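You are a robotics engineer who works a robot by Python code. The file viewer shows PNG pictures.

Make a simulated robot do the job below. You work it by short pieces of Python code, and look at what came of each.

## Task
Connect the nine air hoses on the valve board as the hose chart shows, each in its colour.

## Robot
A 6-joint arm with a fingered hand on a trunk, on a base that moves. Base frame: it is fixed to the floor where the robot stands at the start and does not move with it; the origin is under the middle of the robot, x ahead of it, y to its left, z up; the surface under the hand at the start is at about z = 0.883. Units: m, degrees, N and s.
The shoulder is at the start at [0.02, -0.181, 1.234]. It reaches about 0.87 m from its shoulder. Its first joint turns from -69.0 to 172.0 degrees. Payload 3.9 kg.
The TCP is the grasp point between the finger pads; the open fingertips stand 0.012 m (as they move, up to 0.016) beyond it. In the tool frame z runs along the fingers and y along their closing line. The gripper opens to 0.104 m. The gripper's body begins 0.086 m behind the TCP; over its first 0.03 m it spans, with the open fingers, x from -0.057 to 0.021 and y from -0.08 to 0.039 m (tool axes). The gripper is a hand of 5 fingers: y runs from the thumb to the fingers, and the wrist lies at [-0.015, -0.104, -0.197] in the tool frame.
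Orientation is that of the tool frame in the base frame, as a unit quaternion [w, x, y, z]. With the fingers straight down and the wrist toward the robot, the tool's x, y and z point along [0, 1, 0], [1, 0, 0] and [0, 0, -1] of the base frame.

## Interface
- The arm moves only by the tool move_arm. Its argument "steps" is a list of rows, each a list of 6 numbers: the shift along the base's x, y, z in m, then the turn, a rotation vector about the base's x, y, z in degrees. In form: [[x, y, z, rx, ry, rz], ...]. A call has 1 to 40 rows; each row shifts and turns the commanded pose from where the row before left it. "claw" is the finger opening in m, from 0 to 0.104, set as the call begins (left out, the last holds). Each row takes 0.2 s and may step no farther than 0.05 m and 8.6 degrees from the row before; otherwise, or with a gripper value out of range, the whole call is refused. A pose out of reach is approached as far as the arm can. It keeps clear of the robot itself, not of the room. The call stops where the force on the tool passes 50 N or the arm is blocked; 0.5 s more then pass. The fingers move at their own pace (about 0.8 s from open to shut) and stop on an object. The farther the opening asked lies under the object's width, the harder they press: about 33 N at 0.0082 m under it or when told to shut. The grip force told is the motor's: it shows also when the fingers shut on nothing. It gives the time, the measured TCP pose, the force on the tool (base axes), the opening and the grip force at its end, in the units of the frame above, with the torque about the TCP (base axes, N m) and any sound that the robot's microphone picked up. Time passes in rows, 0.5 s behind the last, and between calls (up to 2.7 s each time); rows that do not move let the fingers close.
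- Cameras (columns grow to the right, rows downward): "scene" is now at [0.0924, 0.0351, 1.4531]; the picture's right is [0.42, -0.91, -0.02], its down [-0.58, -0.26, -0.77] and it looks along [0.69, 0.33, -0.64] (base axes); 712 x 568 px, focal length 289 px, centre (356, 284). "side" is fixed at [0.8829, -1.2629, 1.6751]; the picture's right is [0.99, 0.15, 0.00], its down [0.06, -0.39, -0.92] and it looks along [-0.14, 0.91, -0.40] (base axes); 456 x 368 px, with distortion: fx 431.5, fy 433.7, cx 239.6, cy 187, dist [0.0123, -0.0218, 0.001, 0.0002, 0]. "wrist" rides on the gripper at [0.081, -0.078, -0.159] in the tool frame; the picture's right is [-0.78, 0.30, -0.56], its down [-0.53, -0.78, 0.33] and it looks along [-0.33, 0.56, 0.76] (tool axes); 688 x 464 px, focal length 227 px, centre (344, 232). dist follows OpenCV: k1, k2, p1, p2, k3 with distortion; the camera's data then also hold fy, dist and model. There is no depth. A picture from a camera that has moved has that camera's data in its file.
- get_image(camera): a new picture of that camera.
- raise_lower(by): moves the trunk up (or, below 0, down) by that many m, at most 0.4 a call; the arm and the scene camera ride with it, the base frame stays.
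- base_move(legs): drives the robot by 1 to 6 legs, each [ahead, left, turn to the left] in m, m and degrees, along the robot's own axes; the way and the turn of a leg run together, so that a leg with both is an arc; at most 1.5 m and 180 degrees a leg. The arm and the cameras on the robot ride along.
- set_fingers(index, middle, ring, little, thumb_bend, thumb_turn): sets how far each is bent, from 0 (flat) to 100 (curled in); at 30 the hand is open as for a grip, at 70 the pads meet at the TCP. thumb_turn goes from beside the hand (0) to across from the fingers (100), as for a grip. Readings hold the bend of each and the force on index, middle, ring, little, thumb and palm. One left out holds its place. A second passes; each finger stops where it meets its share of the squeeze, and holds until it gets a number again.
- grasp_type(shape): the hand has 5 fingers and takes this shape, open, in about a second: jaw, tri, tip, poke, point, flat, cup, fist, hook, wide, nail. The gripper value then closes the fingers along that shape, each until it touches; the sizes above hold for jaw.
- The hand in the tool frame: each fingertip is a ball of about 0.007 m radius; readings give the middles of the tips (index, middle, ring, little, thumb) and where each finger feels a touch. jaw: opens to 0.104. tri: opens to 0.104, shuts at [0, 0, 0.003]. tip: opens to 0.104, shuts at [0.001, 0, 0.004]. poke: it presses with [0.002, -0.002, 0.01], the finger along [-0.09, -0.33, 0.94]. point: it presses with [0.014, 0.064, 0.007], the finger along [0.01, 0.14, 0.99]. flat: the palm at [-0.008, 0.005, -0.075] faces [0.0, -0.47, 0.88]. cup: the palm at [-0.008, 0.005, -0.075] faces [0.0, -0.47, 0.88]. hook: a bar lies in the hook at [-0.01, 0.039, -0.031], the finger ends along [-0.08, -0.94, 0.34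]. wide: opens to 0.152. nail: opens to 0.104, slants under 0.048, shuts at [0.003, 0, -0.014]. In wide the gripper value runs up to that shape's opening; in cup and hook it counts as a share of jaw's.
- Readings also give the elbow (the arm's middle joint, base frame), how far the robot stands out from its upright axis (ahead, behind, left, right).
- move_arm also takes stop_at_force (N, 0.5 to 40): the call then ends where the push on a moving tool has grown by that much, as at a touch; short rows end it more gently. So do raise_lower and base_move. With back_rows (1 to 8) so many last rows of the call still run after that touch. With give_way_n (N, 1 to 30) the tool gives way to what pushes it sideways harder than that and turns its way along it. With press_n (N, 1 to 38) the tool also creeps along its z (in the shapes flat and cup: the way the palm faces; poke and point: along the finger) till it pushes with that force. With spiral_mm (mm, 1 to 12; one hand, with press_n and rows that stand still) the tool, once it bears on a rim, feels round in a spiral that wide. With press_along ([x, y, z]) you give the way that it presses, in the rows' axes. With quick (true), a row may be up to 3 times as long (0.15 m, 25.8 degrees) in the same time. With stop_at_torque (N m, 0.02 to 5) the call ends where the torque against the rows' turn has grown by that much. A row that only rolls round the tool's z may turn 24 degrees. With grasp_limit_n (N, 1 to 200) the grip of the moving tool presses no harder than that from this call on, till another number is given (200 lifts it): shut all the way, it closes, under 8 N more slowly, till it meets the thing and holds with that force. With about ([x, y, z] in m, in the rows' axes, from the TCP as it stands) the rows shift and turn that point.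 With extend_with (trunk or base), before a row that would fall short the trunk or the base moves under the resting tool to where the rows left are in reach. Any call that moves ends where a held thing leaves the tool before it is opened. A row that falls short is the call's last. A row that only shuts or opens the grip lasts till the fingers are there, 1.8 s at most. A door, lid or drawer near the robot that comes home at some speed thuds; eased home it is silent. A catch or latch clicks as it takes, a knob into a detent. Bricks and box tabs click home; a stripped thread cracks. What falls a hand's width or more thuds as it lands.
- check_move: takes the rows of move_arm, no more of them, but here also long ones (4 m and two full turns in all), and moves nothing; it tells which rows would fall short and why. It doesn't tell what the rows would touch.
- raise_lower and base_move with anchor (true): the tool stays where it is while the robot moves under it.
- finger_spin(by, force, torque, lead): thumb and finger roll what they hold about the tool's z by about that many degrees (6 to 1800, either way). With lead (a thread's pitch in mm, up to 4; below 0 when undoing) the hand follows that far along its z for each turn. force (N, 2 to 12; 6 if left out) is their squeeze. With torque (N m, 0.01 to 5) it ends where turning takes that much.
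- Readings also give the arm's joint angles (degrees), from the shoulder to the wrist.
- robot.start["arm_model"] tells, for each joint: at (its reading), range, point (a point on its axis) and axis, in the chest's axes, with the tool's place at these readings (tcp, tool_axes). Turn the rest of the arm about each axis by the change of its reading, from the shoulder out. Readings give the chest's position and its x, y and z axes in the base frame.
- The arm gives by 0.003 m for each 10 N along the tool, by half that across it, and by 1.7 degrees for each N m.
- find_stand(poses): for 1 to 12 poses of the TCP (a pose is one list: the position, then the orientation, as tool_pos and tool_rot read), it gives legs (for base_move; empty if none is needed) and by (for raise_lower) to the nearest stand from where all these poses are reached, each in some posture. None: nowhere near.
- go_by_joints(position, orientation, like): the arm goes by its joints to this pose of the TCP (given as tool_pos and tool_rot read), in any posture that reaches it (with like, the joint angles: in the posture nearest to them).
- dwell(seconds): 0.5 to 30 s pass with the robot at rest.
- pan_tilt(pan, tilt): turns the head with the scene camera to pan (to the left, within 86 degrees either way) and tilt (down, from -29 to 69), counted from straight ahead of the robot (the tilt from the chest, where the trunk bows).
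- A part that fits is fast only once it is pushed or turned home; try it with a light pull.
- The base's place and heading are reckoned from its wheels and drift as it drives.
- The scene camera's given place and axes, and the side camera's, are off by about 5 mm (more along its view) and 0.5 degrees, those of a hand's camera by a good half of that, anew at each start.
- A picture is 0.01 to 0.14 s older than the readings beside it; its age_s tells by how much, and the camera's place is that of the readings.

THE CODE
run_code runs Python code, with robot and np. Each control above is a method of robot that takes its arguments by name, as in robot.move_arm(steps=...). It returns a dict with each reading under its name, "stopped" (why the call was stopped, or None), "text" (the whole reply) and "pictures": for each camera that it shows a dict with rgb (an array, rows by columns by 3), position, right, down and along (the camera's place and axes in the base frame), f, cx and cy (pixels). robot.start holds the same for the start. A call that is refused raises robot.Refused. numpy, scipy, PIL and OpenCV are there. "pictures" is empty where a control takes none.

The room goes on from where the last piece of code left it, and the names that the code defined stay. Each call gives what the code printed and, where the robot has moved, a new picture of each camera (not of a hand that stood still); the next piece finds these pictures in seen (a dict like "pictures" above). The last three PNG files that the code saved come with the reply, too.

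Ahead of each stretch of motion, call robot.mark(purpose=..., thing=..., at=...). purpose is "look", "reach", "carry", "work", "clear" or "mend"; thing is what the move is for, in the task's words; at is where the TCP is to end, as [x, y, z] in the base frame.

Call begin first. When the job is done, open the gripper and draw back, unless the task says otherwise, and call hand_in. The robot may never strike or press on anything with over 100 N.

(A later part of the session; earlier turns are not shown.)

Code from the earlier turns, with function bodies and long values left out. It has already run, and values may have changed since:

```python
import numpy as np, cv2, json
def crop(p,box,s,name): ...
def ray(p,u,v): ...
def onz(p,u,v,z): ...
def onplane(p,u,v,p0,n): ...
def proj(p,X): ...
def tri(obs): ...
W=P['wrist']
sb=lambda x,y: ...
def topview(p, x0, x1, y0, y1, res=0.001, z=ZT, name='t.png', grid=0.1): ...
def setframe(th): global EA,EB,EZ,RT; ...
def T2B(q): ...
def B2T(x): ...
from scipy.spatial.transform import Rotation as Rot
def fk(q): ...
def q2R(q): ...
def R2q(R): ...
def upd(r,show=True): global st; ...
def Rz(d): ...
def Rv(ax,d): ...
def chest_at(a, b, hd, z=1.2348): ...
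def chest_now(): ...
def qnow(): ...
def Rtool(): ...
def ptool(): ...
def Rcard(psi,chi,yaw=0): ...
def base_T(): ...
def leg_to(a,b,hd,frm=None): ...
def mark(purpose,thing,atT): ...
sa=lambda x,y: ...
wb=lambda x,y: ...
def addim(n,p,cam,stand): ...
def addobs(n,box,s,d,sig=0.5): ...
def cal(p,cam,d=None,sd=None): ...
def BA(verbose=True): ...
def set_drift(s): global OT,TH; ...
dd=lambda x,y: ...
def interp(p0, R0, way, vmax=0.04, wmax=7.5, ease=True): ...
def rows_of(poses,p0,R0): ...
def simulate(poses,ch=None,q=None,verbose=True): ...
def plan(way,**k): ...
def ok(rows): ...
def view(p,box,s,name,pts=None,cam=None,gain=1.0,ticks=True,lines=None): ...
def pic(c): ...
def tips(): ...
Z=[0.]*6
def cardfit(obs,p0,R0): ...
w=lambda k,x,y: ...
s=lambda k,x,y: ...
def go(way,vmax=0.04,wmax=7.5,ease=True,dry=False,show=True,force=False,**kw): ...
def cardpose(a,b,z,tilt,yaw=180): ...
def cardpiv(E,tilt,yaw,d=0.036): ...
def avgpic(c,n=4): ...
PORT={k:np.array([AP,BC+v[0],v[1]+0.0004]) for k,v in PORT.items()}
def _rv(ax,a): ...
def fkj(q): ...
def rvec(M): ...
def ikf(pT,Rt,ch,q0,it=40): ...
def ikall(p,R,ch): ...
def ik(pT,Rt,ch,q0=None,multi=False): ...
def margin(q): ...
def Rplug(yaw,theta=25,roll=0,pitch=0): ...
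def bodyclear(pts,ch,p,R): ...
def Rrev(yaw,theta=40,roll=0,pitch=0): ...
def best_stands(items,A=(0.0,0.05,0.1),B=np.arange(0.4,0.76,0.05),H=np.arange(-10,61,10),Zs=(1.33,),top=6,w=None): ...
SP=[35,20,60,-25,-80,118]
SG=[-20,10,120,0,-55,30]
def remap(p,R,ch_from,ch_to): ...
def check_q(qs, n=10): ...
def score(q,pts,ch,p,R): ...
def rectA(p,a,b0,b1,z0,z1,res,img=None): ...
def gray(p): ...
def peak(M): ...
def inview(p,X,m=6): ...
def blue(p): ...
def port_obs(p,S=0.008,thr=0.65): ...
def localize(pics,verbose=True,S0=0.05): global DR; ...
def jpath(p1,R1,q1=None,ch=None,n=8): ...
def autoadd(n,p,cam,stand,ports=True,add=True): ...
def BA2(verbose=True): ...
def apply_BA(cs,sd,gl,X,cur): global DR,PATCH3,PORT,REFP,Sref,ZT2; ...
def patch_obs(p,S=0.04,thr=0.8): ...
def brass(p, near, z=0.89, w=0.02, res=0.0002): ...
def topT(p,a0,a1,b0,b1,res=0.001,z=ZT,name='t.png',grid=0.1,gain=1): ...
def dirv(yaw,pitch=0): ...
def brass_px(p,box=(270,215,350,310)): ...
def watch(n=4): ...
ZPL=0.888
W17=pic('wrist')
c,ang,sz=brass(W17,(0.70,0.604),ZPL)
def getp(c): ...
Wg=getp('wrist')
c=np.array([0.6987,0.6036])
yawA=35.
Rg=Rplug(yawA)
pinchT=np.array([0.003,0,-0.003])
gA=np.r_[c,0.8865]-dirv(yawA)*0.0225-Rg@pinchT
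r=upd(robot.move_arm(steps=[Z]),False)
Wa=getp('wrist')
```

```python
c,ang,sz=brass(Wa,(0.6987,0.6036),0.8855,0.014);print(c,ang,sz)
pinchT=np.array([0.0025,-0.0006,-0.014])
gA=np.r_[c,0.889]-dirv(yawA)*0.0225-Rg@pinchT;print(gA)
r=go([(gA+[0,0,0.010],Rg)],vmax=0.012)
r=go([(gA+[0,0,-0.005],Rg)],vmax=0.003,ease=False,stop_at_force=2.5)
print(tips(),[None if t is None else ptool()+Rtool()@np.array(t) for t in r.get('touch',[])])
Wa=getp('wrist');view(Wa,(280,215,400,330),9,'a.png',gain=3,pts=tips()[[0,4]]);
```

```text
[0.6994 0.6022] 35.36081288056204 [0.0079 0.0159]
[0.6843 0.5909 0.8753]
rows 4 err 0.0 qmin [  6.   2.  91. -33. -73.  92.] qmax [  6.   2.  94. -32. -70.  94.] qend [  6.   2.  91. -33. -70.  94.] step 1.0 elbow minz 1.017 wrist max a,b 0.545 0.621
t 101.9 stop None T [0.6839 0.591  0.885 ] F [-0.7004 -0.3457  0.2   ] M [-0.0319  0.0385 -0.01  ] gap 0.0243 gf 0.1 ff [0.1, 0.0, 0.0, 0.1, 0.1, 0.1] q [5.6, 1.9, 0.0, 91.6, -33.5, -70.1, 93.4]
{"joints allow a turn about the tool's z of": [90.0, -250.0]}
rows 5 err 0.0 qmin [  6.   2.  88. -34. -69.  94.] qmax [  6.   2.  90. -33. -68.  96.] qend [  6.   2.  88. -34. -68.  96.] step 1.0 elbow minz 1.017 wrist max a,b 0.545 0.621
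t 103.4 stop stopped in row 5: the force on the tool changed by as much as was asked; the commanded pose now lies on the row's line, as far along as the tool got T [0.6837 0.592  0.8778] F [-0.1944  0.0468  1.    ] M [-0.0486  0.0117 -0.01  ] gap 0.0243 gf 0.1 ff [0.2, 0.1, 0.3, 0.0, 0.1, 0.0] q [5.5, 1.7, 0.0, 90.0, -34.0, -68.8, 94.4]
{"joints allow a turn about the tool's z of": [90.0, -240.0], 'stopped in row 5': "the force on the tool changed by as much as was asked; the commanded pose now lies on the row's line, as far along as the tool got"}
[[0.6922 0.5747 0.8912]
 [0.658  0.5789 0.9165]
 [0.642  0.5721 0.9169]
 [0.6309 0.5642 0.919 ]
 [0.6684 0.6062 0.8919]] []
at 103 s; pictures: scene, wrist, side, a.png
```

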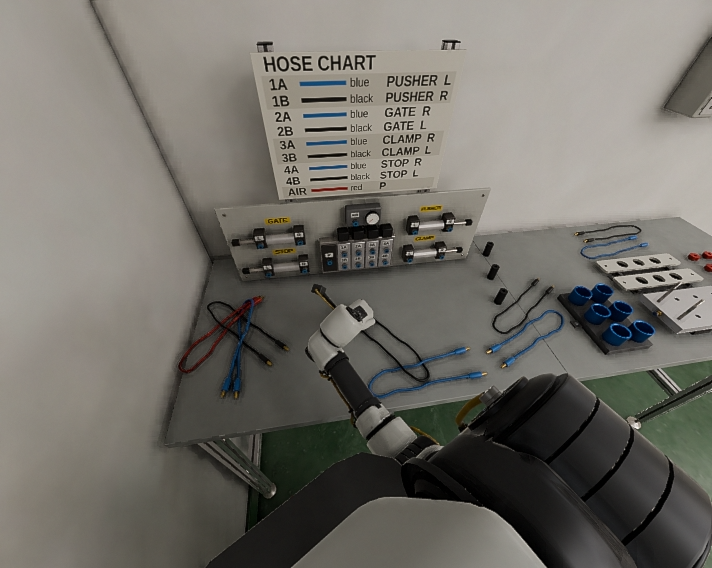

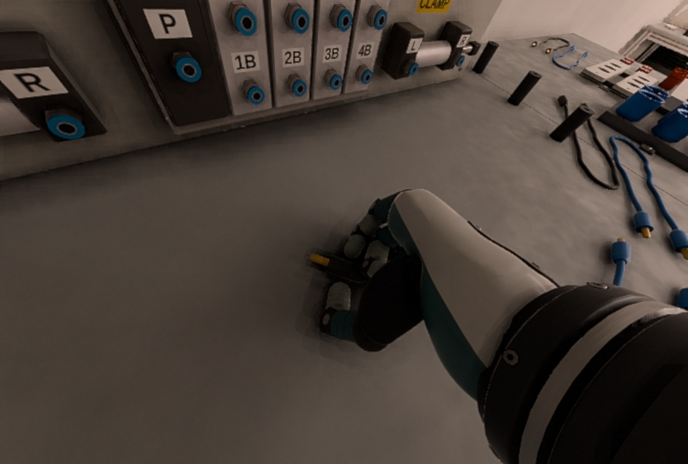

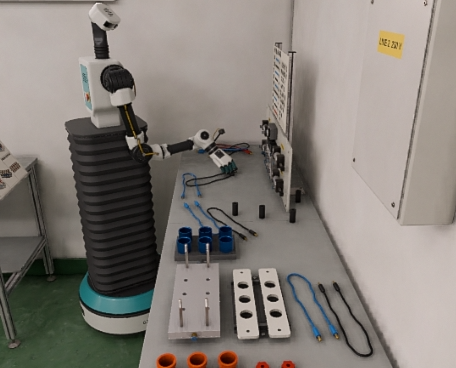

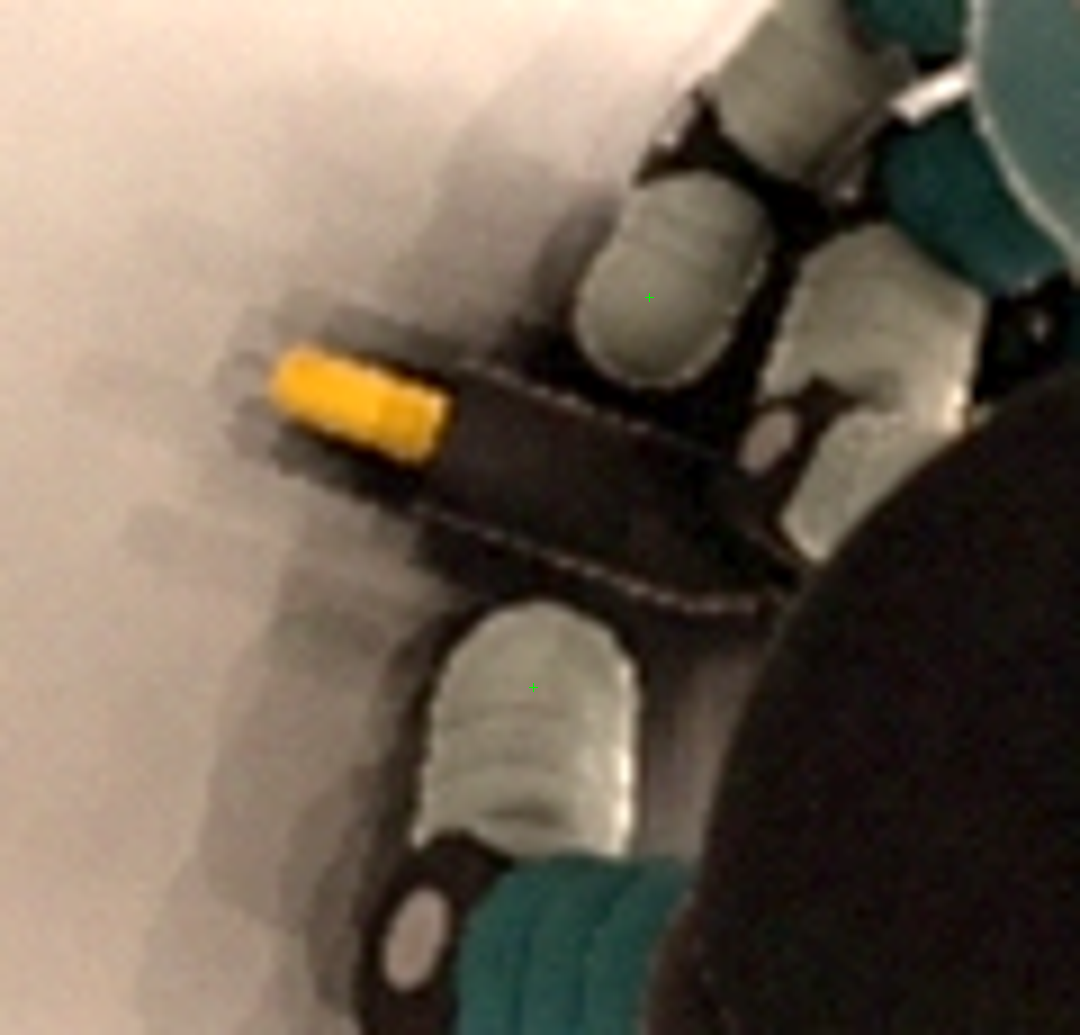

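```python
def touches(r): return [None if t is None else (ptool()+Rtool()@np.array(t)).round(4).tolist() for t in r.get('touch',[])]
r=upd(robot.move_arm(steps=[Z]*4,press_n=3,press_along=[0,0,-1]));print(tips()[[0,4]],touches(r),r['fingertips'])
```

```text
t 104.4 stop None T [0.6841 0.5924 0.8757] F [ 0.6842 -0.5761  1.4   ] M [-0.063  -0.0054  0.01  ] gap 0.0243 gf 0.0 ff [0.0, 1.0, 1.6, 0.0, 0.0, 0.1] q [5.8, 1.5, 0.0, 89.3, -34.6, -68.8, 95.0]
{'mean force': [-0.39, -0.21, 2.43], 'touch': [None, [-0.0181, 0.0322, -0.0272], [-0.0284, 0.0228, -0.0271], None, None], "joints allow a turn about the tool's z of": [90.0, -240.0]}
[[0.6925 0.5751 0.8892]
 [0.6689 0.6067 0.8898]] [None, [0.6796, 0.5501, 0.8929], [0.6666, 0.5525, 0.8884], None, None] [[0.0029, 0.0191, -0.0134], [-0.0095, -0.0041, -0.0472], [-0.0259, -0.0076, -0.0553], [-0.0361, -0.0077, -0.0624], [0.0021, -0.0204, -0.0147]]
at 105 s; pictures: scene, wrist, side
```

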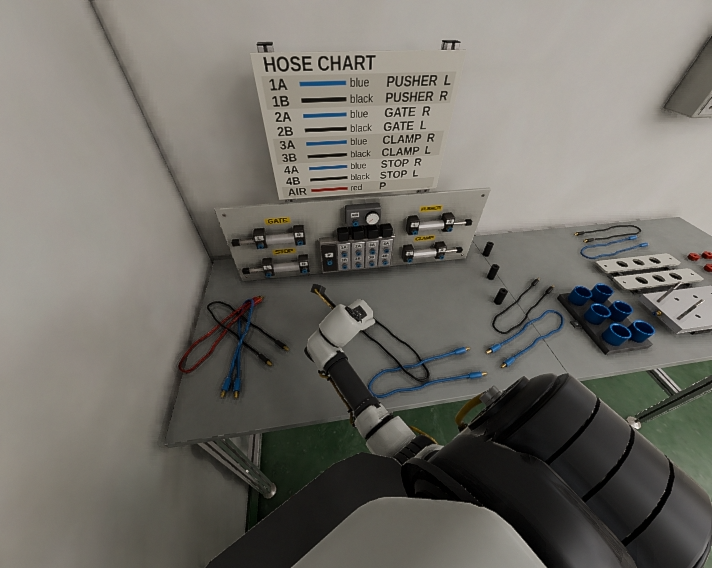

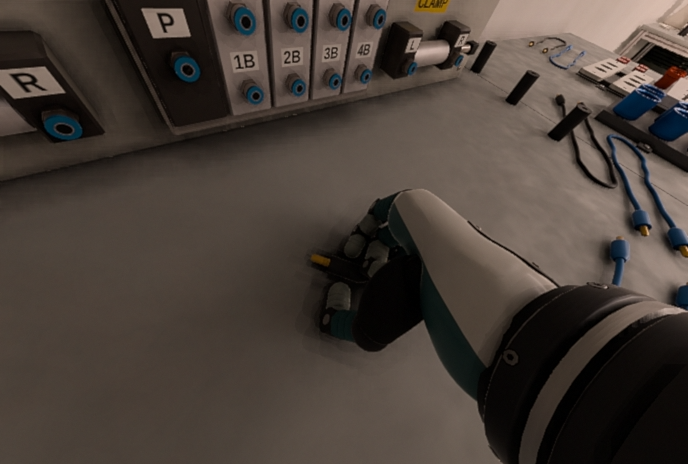

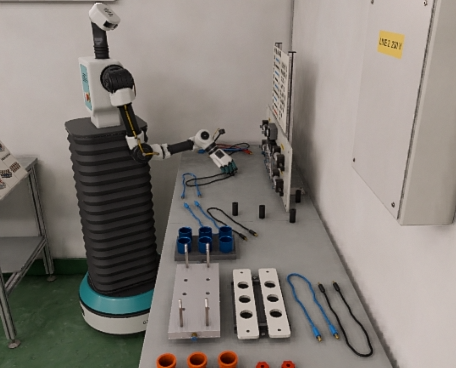

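```python
r=upd(robot.move_arm(steps=[Z]*3,press_n=5,press_along=[0,0,-1]));print(tips()[[0,4]],touches(r))
r=upd(robot.move_arm(steps=[Z]*3,claw=0,grasp_limit_n=8,press_n=5,press_along=[0,0,-1]));print(tips()[[0,4]],touches(r),r['fingertips'])
Wa=getp('wrist');view(Wa,(280,215,400,330),9,'a.png',gain=3,pts=tips()[[0,4]]);
```

```text
t 105.6 stop None T [0.684  0.5926 0.8757] F [0.2736 1.9913 5.    ] M [-0.2213  0.0635  0.    ] gap 0.0243 gf 0.1 ff [0.0, 4.3, 1.9, 0.0, 0.1, 0.0] q [5.8, 1.5, 0.0, 89.2, -34.7, -68.7, 95.0]
{'mean force': [0.3, -0.63, 4.36], 'touch': [None, [-0.0189, 0.032, -0.0274], [-0.0276, 0.0235, -0.0279], None, None], "joints allow a turn about the tool's z of": [90.0, -240.0]}
[[0.6923 0.5753 0.8892]
 [0.6687 0.607  0.8897]] [None, [0.6786, 0.5501, 0.8928], [0.6672, 0.5524, 0.8895], None, None]
t 107.8 stop None T [0.6853 0.5925 0.8752] F [ 0.7346 -0.794   4.4   ] M [-0.0194  0.0047  0.02  ] gap 0.0078 gf 8.0 ff [8.3, 0.2, 0.2, 0.0, 7.3, 0.0] q [5.8, 1.6, 0.0, 89.2, -34.5, -68.7, 95.1]
{'mean force': [0.63, -1.21, 4.38], 'touch': [[0.0026, 0.0048, -0.0127], None, None, None, [0.0015, -0.0075, -0.0129]], "joints allow a turn about the tool's z of": [90.0, -240.0]}
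[[0.6879 0.5824 0.889 ]
 [0.6754 0.602  0.8913]] [[0.6855, 0.5869, 0.8878], None, None, None, [0.6776, 0.5964, 0.8875]] [[0.0025, 0.0099, -0.014], [-0.0089, -0.0035, -0.0557], [-0.0246, -0.0074, -0.0628], [-0.0353, -0.0067, -0.0683], [0.0044, -0.0133, -0.0158]]
at 108 s; pictures: scene, wrist, side, a.png
```

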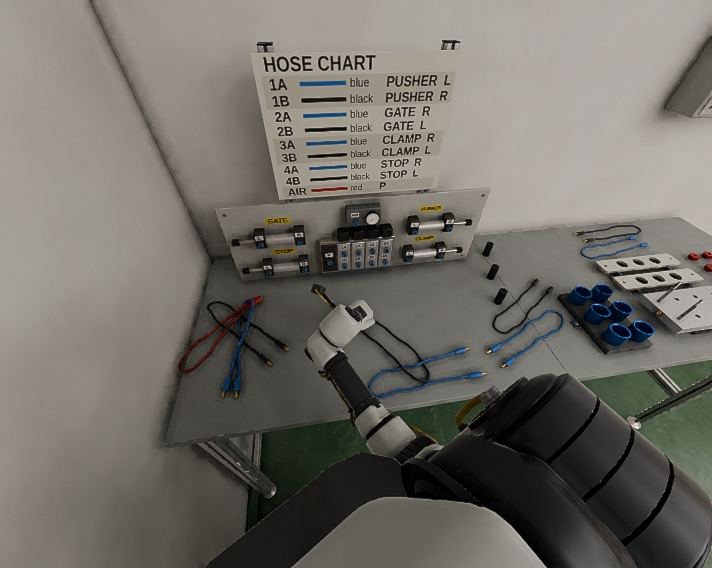

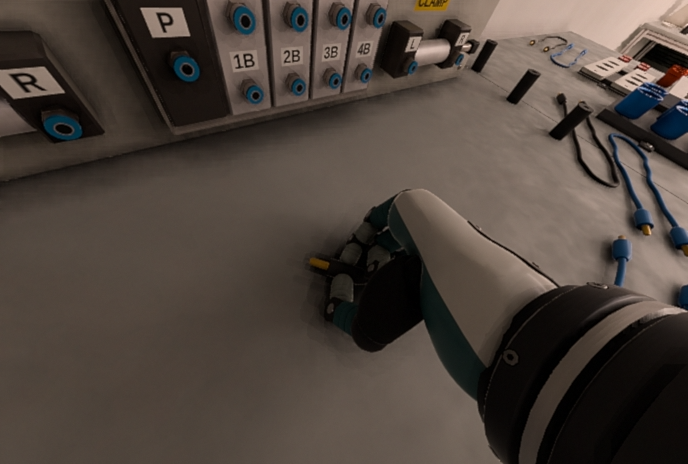

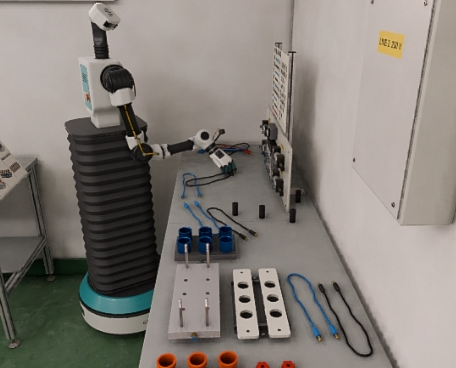

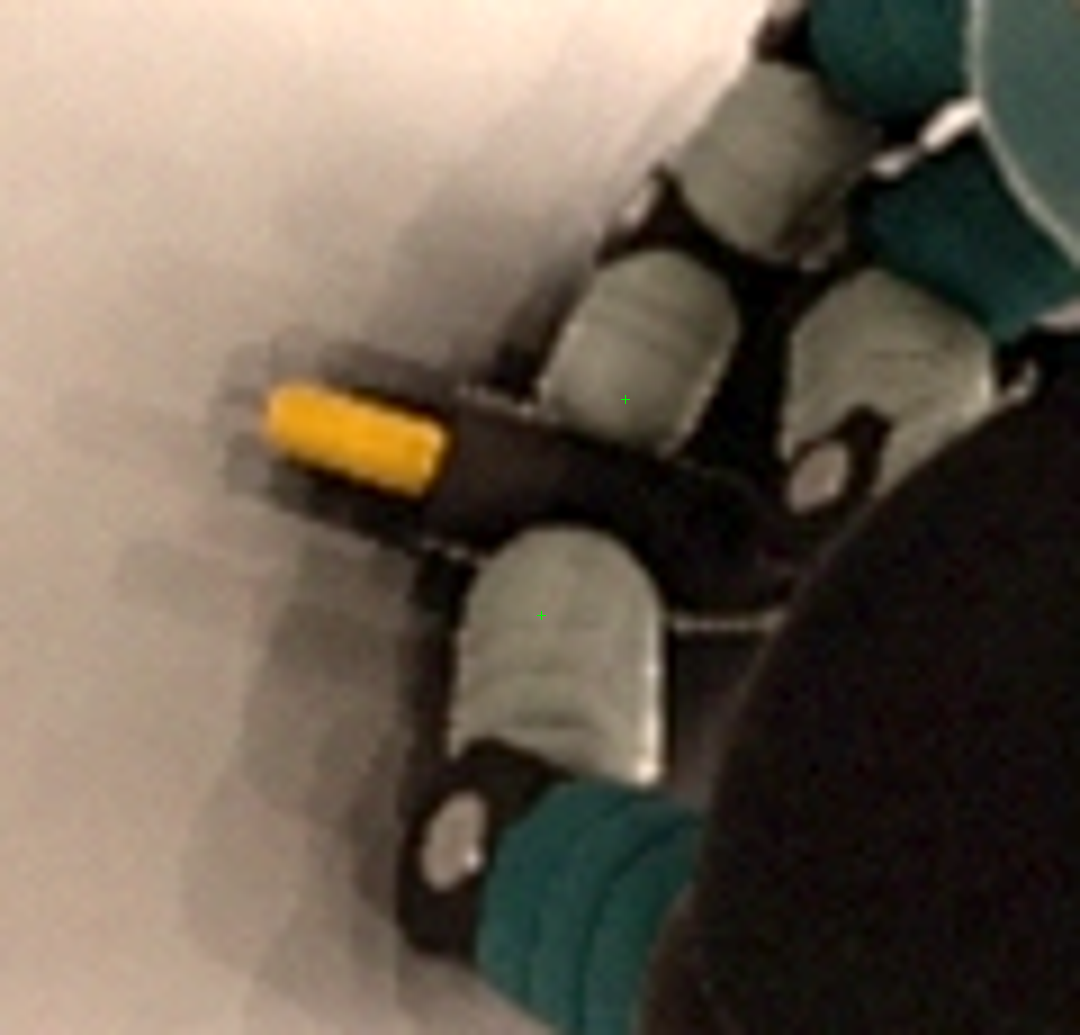

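```python
mark('carry','black hose, first plug to 3B',PORT['3B']-[0.02,0,0])
Wb=Wa
r=go([(ptool()+[0,0,0.03],Rtool())],vmax=0.008);print(r['fingertips'],r.get('touch'))
def watch(n=4):
    for i in range(n):
        w=robot.get_image(camera='wrist')['pictures']['wrist'];r=upd(robot.dwell(seconds=0.5),False)
        print(r['time_s'],r['fingertips'][0],r['fingertips'][4],r['finger forces'][0],r['finger forces'][4],[t for t in r.get('touch',[]) if t],brass_px(w,(290,235,350,300)))
print(brass_px(Wb,(290,235,350,300)));watch(3)
Wa=getp('wrist');view(Wa,(280,215,400,330),9,'a.png',gain=3,pts=tips()[[0,4]]);
```

```text
rows 6 err 0.0 qmin [  6.   2.  89. -34. -73.  92.] qmax [  7.   2.  93. -33. -69.  95.] qend [  7.   2.  93. -33. -73.  92.] step 1.0 elbow minz 1.016 wrist max a,b 0.545 0.624
t 109.8 stop None T [0.6838 0.5911 0.9033] F [-0.9488  0.3313 -0.9   ] M [-0.0074  0.0121  0.    ] gap 0.0072 gf 3.4 ff [3.0, 0.0, 0.1, 0.0, 2.6, 0.0] q [6.2, 1.7, 0.0, 94.2, -33.2, -73.2, 91.9]
{'touch': [[0.0029, 0.0054, -0.012], None, None, None, [0.0023, -0.0083, -0.0117]], "joints allow a turn about the tool's z of": [80.0, -230.0]}
[[0.0027, 0.01, -0.0135], [-0.0094, -0.0037, -0.0545], [-0.025, -0.0058, -0.062], [-0.0371, -0.0065, -0.0684], [0.0029, -0.013, -0.016]] [[0.0029, 0.0054, -0.012], None, None, None, [0.0023, -0.0083, -0.0117]]
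(array([319.9, 263.7]), np.float64(15.1), array([ 9. , 19.1]))
110.5 [0.0027, 0.01, -0.0135] [0.0029, -0.013, -0.016] 3.0 2.7 [[0.0019, 0.0058, -0.0125], [0.0016, -0.0077, -0.0114]] (array([319.6, 264.1]), np.float64(17.5), array([ 6.7, 19.3]))
111.0 [0.0027, 0.01, -0.0135] [0.0029, -0.013, -0.016] 2.9 2.7 [[0.0021, 0.0056, -0.0121], [0.0018, -0.0074, -0.0121]] (array([319.6, 264.1]), np.float64(17.9), array([ 6.6, 19.2]))
111.5 [0.0027, 0.01, -0.0135] [0.0029, -0.013, -0.016] 2.9 2.7 [[0.0023, 0.005, -0.0111], [0.0022, -0.0078, -0.0115]] (array([319.6, 264.1]), np.float64(17.9), array([ 6.7, 19.3]))
at 111 s; pictures: scene, wrist, side, a.png
```

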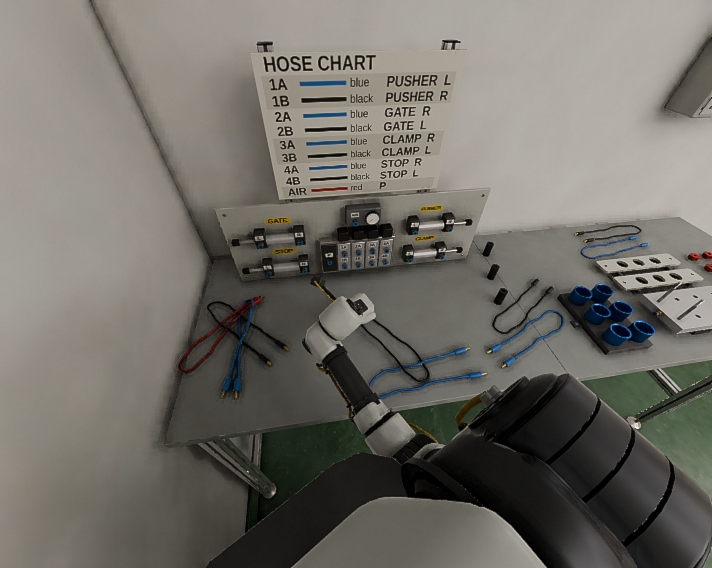

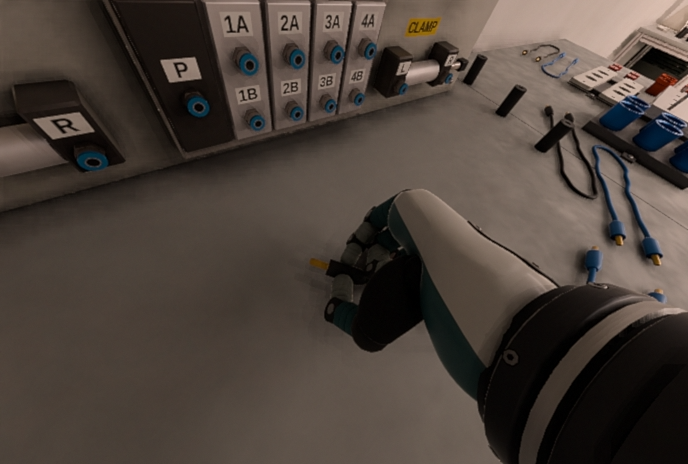

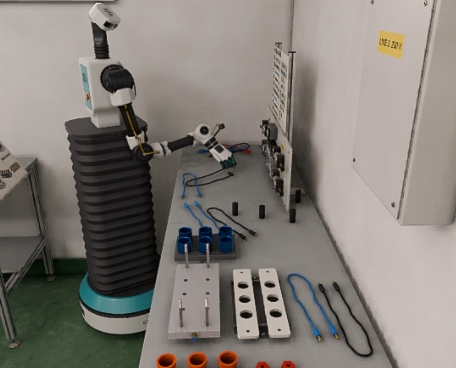

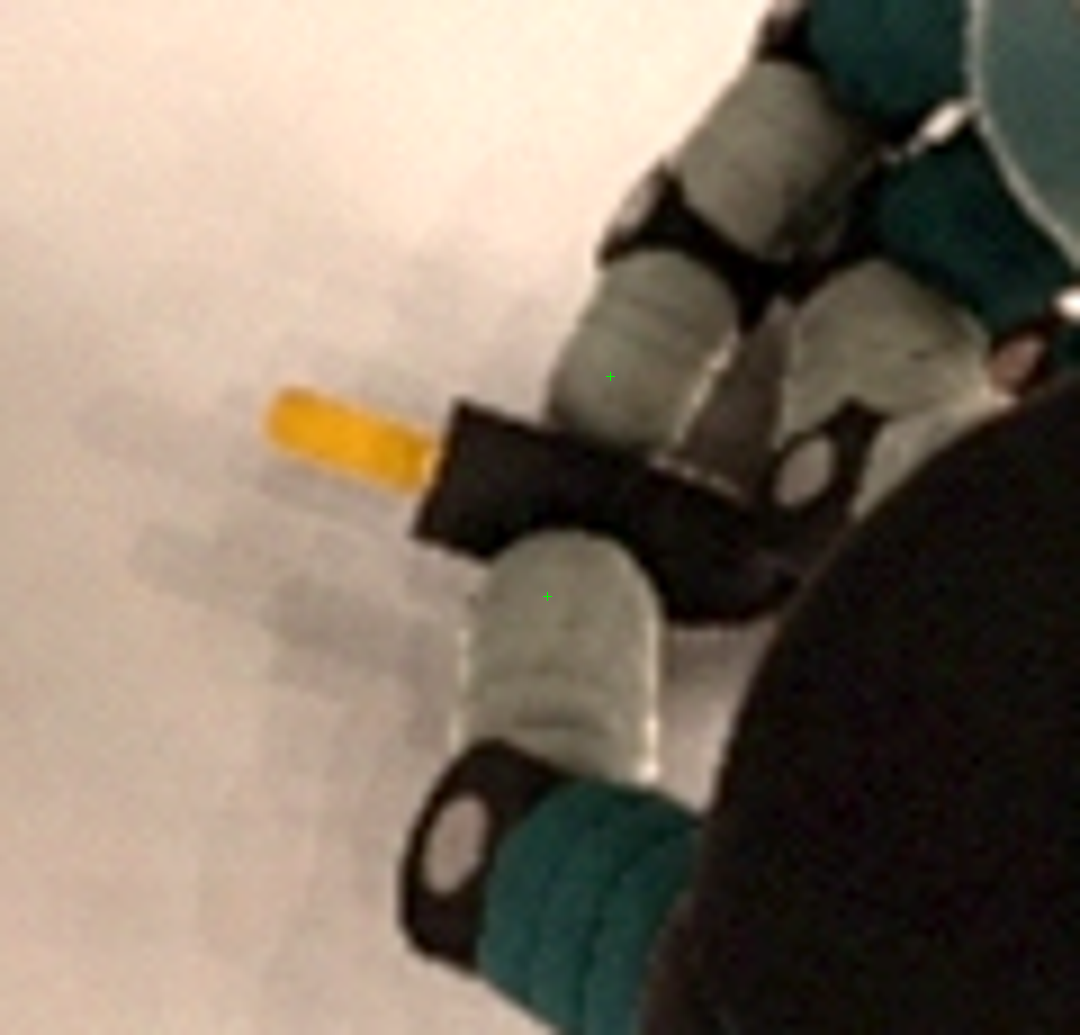

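```python
ZT=0.880;ZPL=0.8855
CW=np.array(W['right']);_Rt=q2R(robot.start['tool_rot'])
def wcam_tool():
    # calibrated wrist camera in the tool frame
    p=cal(W,'wrist');R=q2R(robot.start['tool_rot']);t=np.array(robot.start['tool_pos'])
    q=dict(p);q.update(position=R.T@(p['position']-t),right=R.T@p['right'],down=R.T@p['down'],along=R.T@p['along']);return q
WT=wcam_tool();print(WT['position'],WT['along'])
def plug_in_hand(w,up,h,box=(290,235,350,300)):
    # up: table normal in the tool frame at the grip; h: height of the plug axis over the TCP then
    c,ang,sz=brass_px(w,box);e=np.array([np.cos(np.radians(ang)),np.sin(np.radians(ang))])
    f=lambda u:onplane(WT,u[0],u[1],up*h,up)
    pc=f(c);d=f(c-5*e)-f(c+5*e);d/=np.linalg.norm(d);return pc,d,sz
up=Rplug(0)[2];hh=ZPL-0.8752
pc,d,sz=plug_in_hand(Wa,up,hh);print(pc,d,sz,'yaw in hand',np.degrees(np.arctan2(-d[1],d@Rplug(0)[0])))
pin=np.array([0.002,-0.001,-0.012]);pin-=up*(pin@up-hh);d2=pc-pin;print('from pinch',np.linalg.norm(d2),np.degrees(np.arctan2(-d2[1],d2@Rplug(0)[0])))
def align(d,R0,target=np.array([1.,0,0])):
    v=R0@d;ax=np.cross(v,target);s=np.linalg.norm(ax)
    return R0 if s<1e-6 else Rv(ax,np.degrees(np.arctan2(s,v@target)))@R0
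tipT=pc+0.008*d;Rins=align(d,Rplug(0))
def pins(port,gap,off=(0,0)): return PORT[port]+[-gap,off[0],off[1]]-Rins@tipT
print(pins('3B',0.012))
r=go([(pins('3B',0.05)+[0,0.02,0.0],Rz(8)@Rins),(pins('3B',0.012),Rins)],vmax=0.025)
Wa=getp('wrist');localize([Wa,getp('scene')],2,0.008);print(brass_px(Wa,(290,235,350,300)))
view(Wa,(240,180,400,330),7,'a.png',gain=2,pts=[PORT['3B'],PORT['4B'],PORT['2B'],ptool()+Rtool()@tipT],lines=[(PORT['3B'],PORT['3B']-[0.05,0,0])]);
```

```text
[ 0.0805 -0.0791 -0.1601] [-0.3386  0.5561  0.7591]
[ 0.02   -0.0034 -0.002 ] [ 0.9051 -0.0524  0.422 ] [ 6.7 19.1] yaw in hand 3.0052191026151025
from pinch 0.020656831950862587 6.754875225701583
[0.806  0.4889 0.929 ]
rows 9 err 0.0 qmin [  7.   2.  52. -34. -85.  94.] qmax [ 36.  12.  93. -33. -74. 123.] qend [ 36.  12.  52. -34. -84. 123.] step 8.0 elbow minz 1.017 wrist max a,b 0.715 0.622
t 113.7 stop None T [0.8063 0.4919 0.9271] F [ 0.2989 -0.8948  0.2   ] M [ 0.0292 -0.007   0.01  ] gap 0.0071 gf 3.7 ff [3.2, 0.0, 0.0, 0.1, 3.2, 0.1] q [35.3, 11.9, 0.0, 53.1, -33.7, -84.3, 122.9]
{'touch': [[0.0009, 0.0043, -0.0099], None, None, None, [0.0012, -0.0078, -0.012]], "joints allow a turn about the tool's z of": [50.0, -220.0]}
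drift [-18.1  -1.9] -1.15 n 37 rms 0.22 base [ 0.103  0.675 26.248]
[('1A', [0.1, -0.1]), ('2A', [-0.0, -0.3]), ('3A', [0.0, -0.2]), ('4A', [-0.0, -0.1]), ('1B', [0.0, -0.5]), ('2B', [0.1, 0.0]), ('3B', [0.1, -0.1]), ('4B', [-0.1, -0.1]), ('PL', [0.6, -0.1]), ('patch0', [-0.3, 0.0]), ('patch1', [-0.3, 0.0]), ('patch2', [-0.3, 0.0]), ('patch3', [-0.3, 0.1]), ('patch4', [-0.3, 0.1]), ('patch5', [-0.3, 0.1]), ('patch6', [-0.4, 0.1]), ('patch7', [-0.4, 0.1]), ('patch8', [-0.3, 0.1]), ('patch9', [-0.4, 0.1]), ('patch10', [-0.4, 0.1]), ('patch11', [-0.4, 0.1]), ('patch12', [-0.4, 0.1]), ('patch13', [-0.3, -0.2]), ('patch14', [-0.2, 0.2]), ('patch16', [-0.3, 0.3]), ('patch18', [-0.1, 0.3]), ('3A', [-0.2, 0.1]), ('4A', [-0.2, -0.1]), ('AIR', [-0.3, -0.5]), ('GL', [-0.1, -0.1]), ('GR', [-0.3, -0.0]), ('SL', [0.0, -0.4]), ('SR', [-0.2, -0.2]), ('PL', [-0.1, 0.2]), ('PR', [0.0, 0.2]), ('CL', [-0.2, 0.3]), ('CR', [-0.1, -0.1])]
(array([319.3, 265.4]), np.float64(17.5), array([ 6.2, 19.5]))
at 114 s; pictures: scene, wrist, side, a.png
```

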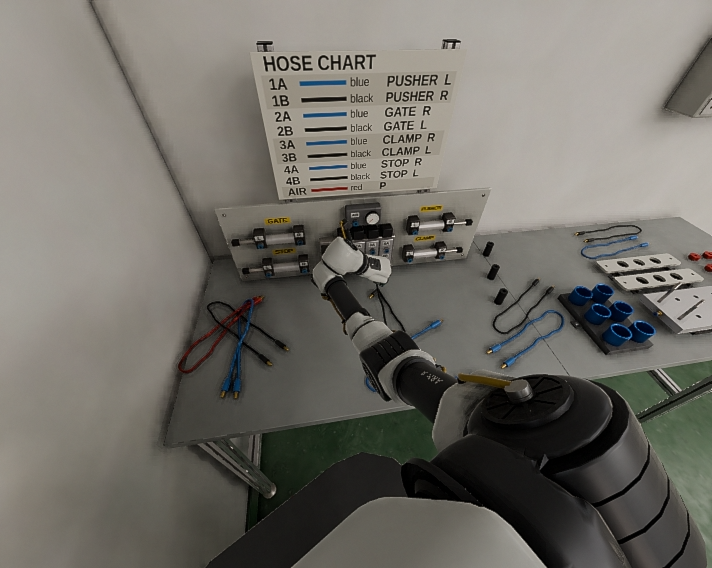

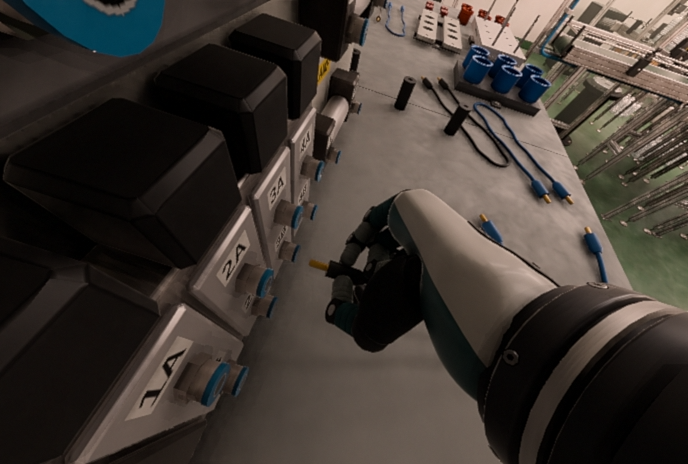

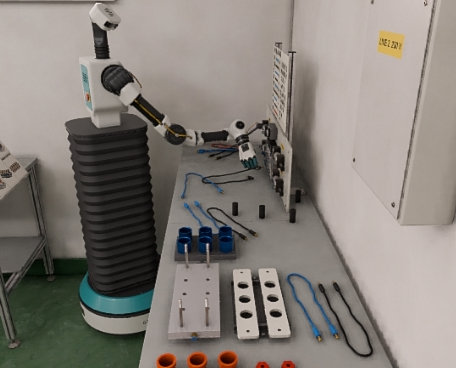

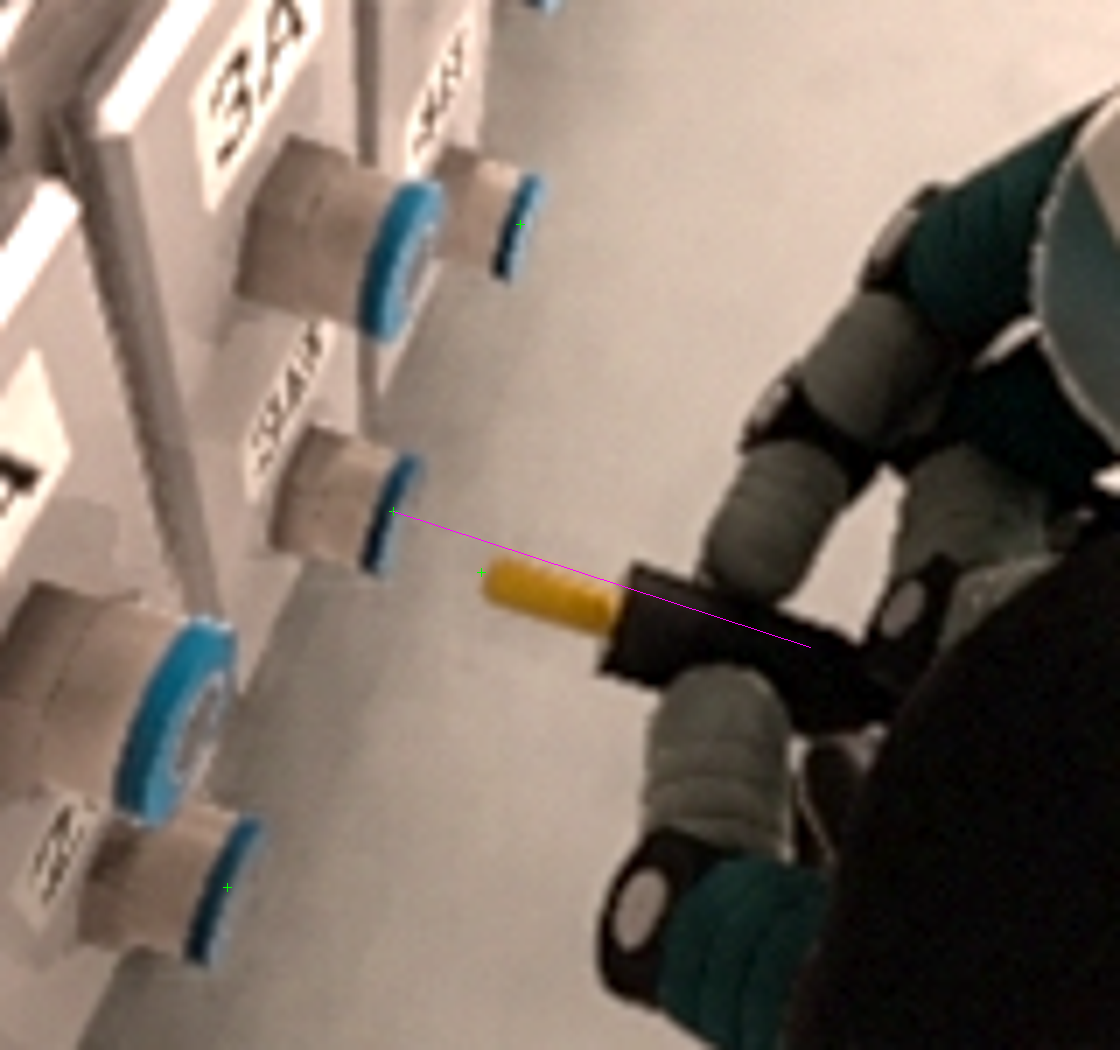

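```python
def lateral(w,port):
    global tipT,dT
    pc,dT,sz=plug_in_hand(w,up,hh);tipT=pc+0.008*dT
    e=ptool()+Rtool()@tipT-PORT[port];v=Rtool()@dT
    print('tip-port mm',(e*1000).round(1),'yaw,pitch',np.degrees([np.arctan2(v[1],v[0]),np.arcsin(v[2])]).round(1),'tipT',tipT,sz);return e
mark('work','black hose, first plug into 3B',PORT['3B']-[0.01,0,0.01])
lateral(Wa,'3B')
Rins=align(dT,Rplug(0,roll=-13));print('camera',pins('3B',-0.016)+Rins@WT['position'])
r=go([(pins('3B',0.006),Rins)],vmax=0.006,wmax=4)
Wa=getp('wrist');localize([Wa],2,0.008);lateral(Wa,'3B')
view(Wa,(240,180,400,330),7,'a.png',gain=2,pts=[PORT['3B'],PORT['4B'],PORT['2B'],ptool()+Rtool()@tipT],lines=[(PORT['3B'],PORT['3B']-[0.05,0,0])]);
```

```text
tip-port mm [-11.8   4.1  -2. ] yaw,pitch [ 0.5 -0.3] tipT [ 0.027  -0.005   0.0012] [ 6.2 19.5]
camera [0.8441 0.6026 1.0869]
rows 5 err 0.0 qmin [ 36.   9.  38. -49. -83. 124.] qmax [ 40.  12.  51. -35. -81. 129.] qend [ 40.   9.  38. -49. -81. 129.] step 4.0 elbow minz 1.097 wrist max a,b 0.721 0.632
t 115.8 stop None T [0.8116 0.4826 0.9307] F [-0.399   0.9169 -0.2   ] M [-0.0097  0.0023  0.02  ] gap 0.0071 gf 3.7 ff [3.2, 0.0, 0.0, 0.0, 3.0, 0.1] q [39.0, 9.6, 0.0, 40.8, -48.5, -82.1, 127.5]
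{'touch': [[0.0015, 0.0041, -0.0098], None, None, None, [0.0008, -0.0077, -0.0126]], "joints allow a turn about the tool's z of": [30.0, -230.0]}
drift [-18.5  -1.9] -1.08 n 8 rms 0.22 base [ 0.102  0.675 26.315]
[('1A', [0.0, 0.1]), ('2A', [-0.1, 0.2]), ('3A', [-0.2, 0.2]), ('4A', [0.0, 0.3]), ('1B', [-0.0, -0.5]), ('2B', [0.2, -0.2]), ('3B', [-0.1, 0.4]), ('4B', [-0.0, -0.2])]
tip-port mm [-7.2 -3.4  1. ] yaw,pitch [-2.8  0.6] tipT [ 0.0273 -0.0037  0.0014] [ 6.3 19.8]
at 116 s; pictures: scene, wrist, side, a.png
```

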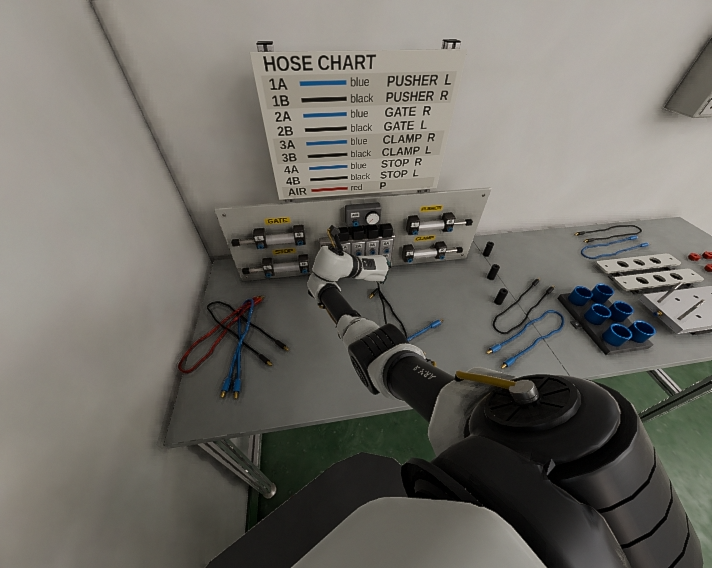

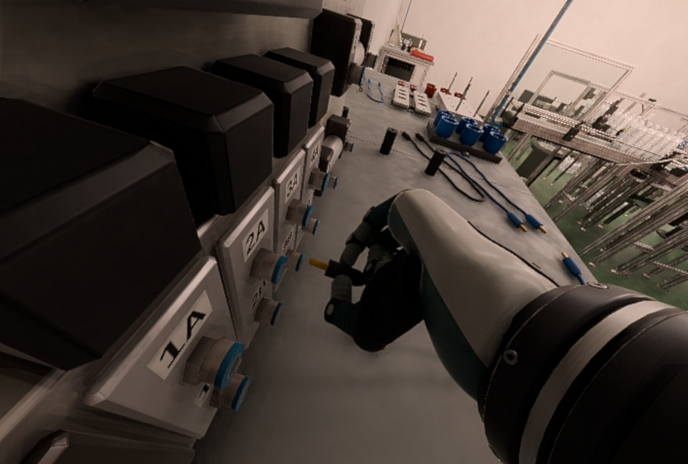

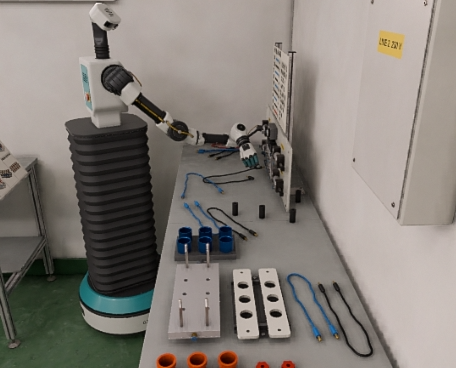

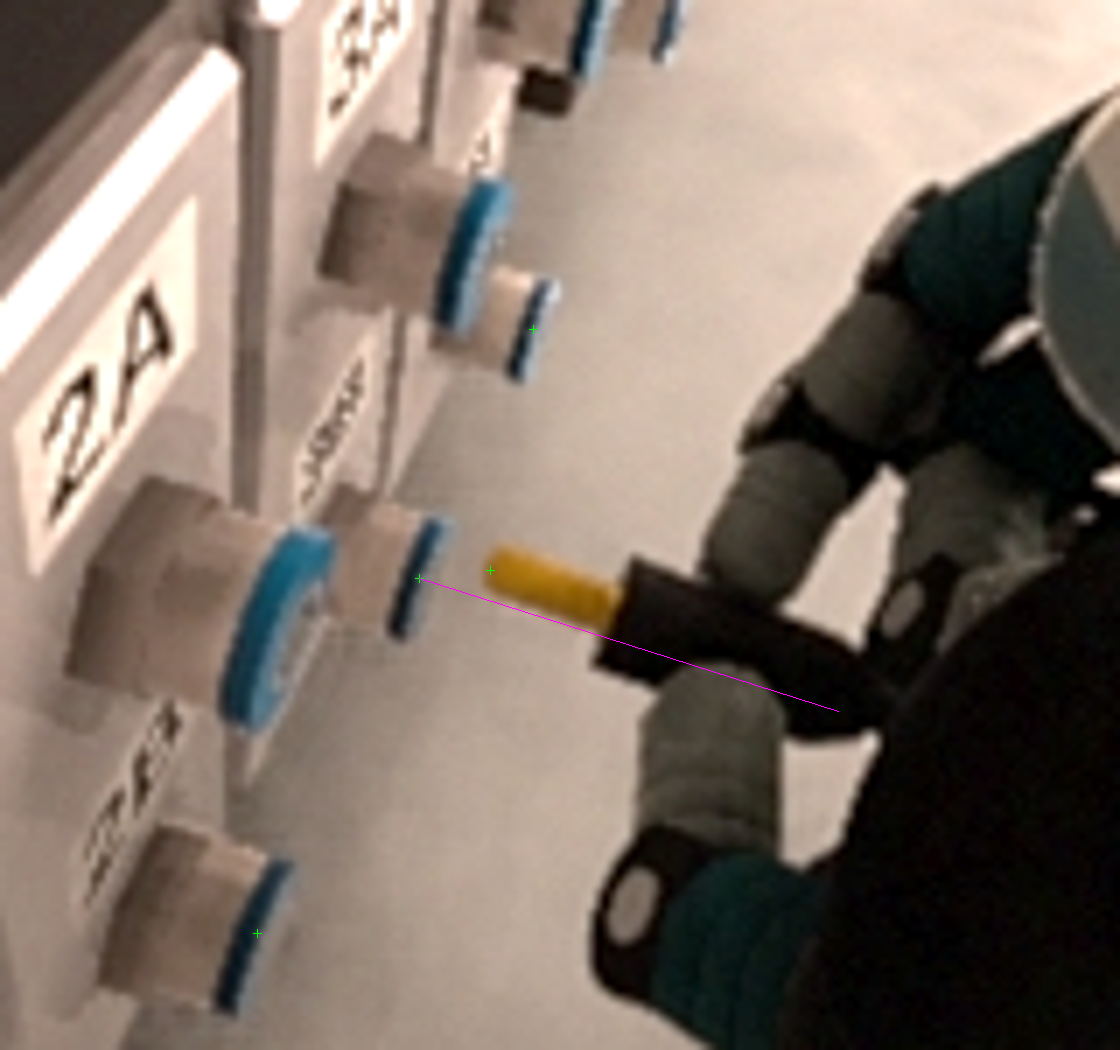

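```python
def tool_of(w):
    Rc=np.stack([w['right'],w['down'],w['along']],1);Rk=np.stack([WT['right'],WT['down'],WT['along']],1)
    R=Rot.from_matrix(Rc@Rk.T).as_matrix();p=w['position']-R@WT['position'];return B2T(p),RT.T@R
def lateral(w,port,verbose=True):
    global tipT,dT
    pc,dT,sz=plug_in_hand(w,up,hh);tipT=pc+0.008*dT;p,R=tool_of(w)
    e=p+R@tipT-PORT[port];v=R@dT
    if verbose: print('tip-port mm',(e*1000).round(1),'yaw,pitch',np.degrees([np.arctan2(v[1],v[0]),np.arcsin(v[2])]).round(1),'tipT',tipT,sz)
    return e
print(ptool(),tool_of(Wa)[0],tool_of(pic('wrist'))[0]);Wa=getp('wrist');print(tool_of(Wa)[0]);localize([Wa],1,0.008);e=lateral(Wa,'3B')
def shift(d,n=1,hold=0,rot=(0,0,0),show=True,**kw):
    row=[float(v) for v in np.r_[RT@np.array(d,float),RT@np.array(rot,float)]/n];return upd(robot.move_arm(steps=[row]*n+[Z]*hold,**kw),show)
r=shift([-0.003-e[0],-e[1],-e[2]],2,2)
Wa=getp('wrist');localize([Wa],1,0.008);e=lateral(Wa,'3B')
def vport(w,port,name='a.png'):
    p,R=tool_of(w);return view(w,(270,215,380,315),9,name,gain=2,pts=[PORT[port],p+R@tipT],lines=[(PORT[port],PORT[port]-[0.05,0,0])])
vport(Wa,'3B');
```

```text
[0.8107 0.4836 0.9307] [0.811  0.4832 0.9309] [0.811  0.4832 0.9309]
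[0.811  0.4832 0.9309]
drift [-18.5  -1.8] -1.08 n 8 rms 0.29 base [ 0.102  0.675 26.317]
tip-port mm [-6.9 -3.6  1.2] yaw,pitch [-2.1  0.6] tipT [ 0.0274 -0.0037  0.0014] [ 6.3 19.5]
t 116.6 stop None T [0.815  0.4884 0.9299] F [-0.5042 -0.3947  0.6   ] M [-0.0166 -0.0269 -0.02  ] gap 0.0071 gf 3.5 ff [3.2, 0.0, 0.0, 0.0, 3.0, 0.1] q [40.1, 9.4, 0.0, 38.7, -49.0, -81.6, 128.3]
{'mean force': [-0.06, -0.16, -0.35], 'touch': [[0.0008, 0.0045, -0.0097], None, None, None, [0.0017, -0.0076, -0.0121]], "joints allow a turn about the tool's z of": [20.0, -220.0]}
drift [-17.9  -2.3] -1.0 n 7 rms 0.46 base [ 0.102  0.675 26.402]
tip-port mm [-4.  -0.4  1.3] yaw,pitch [-2.   0.6] tipT [ 0.0273 -0.0038  0.0014] [ 6.2 19.6]
at 117 s; pictures: scene, wrist, side, a.png
```

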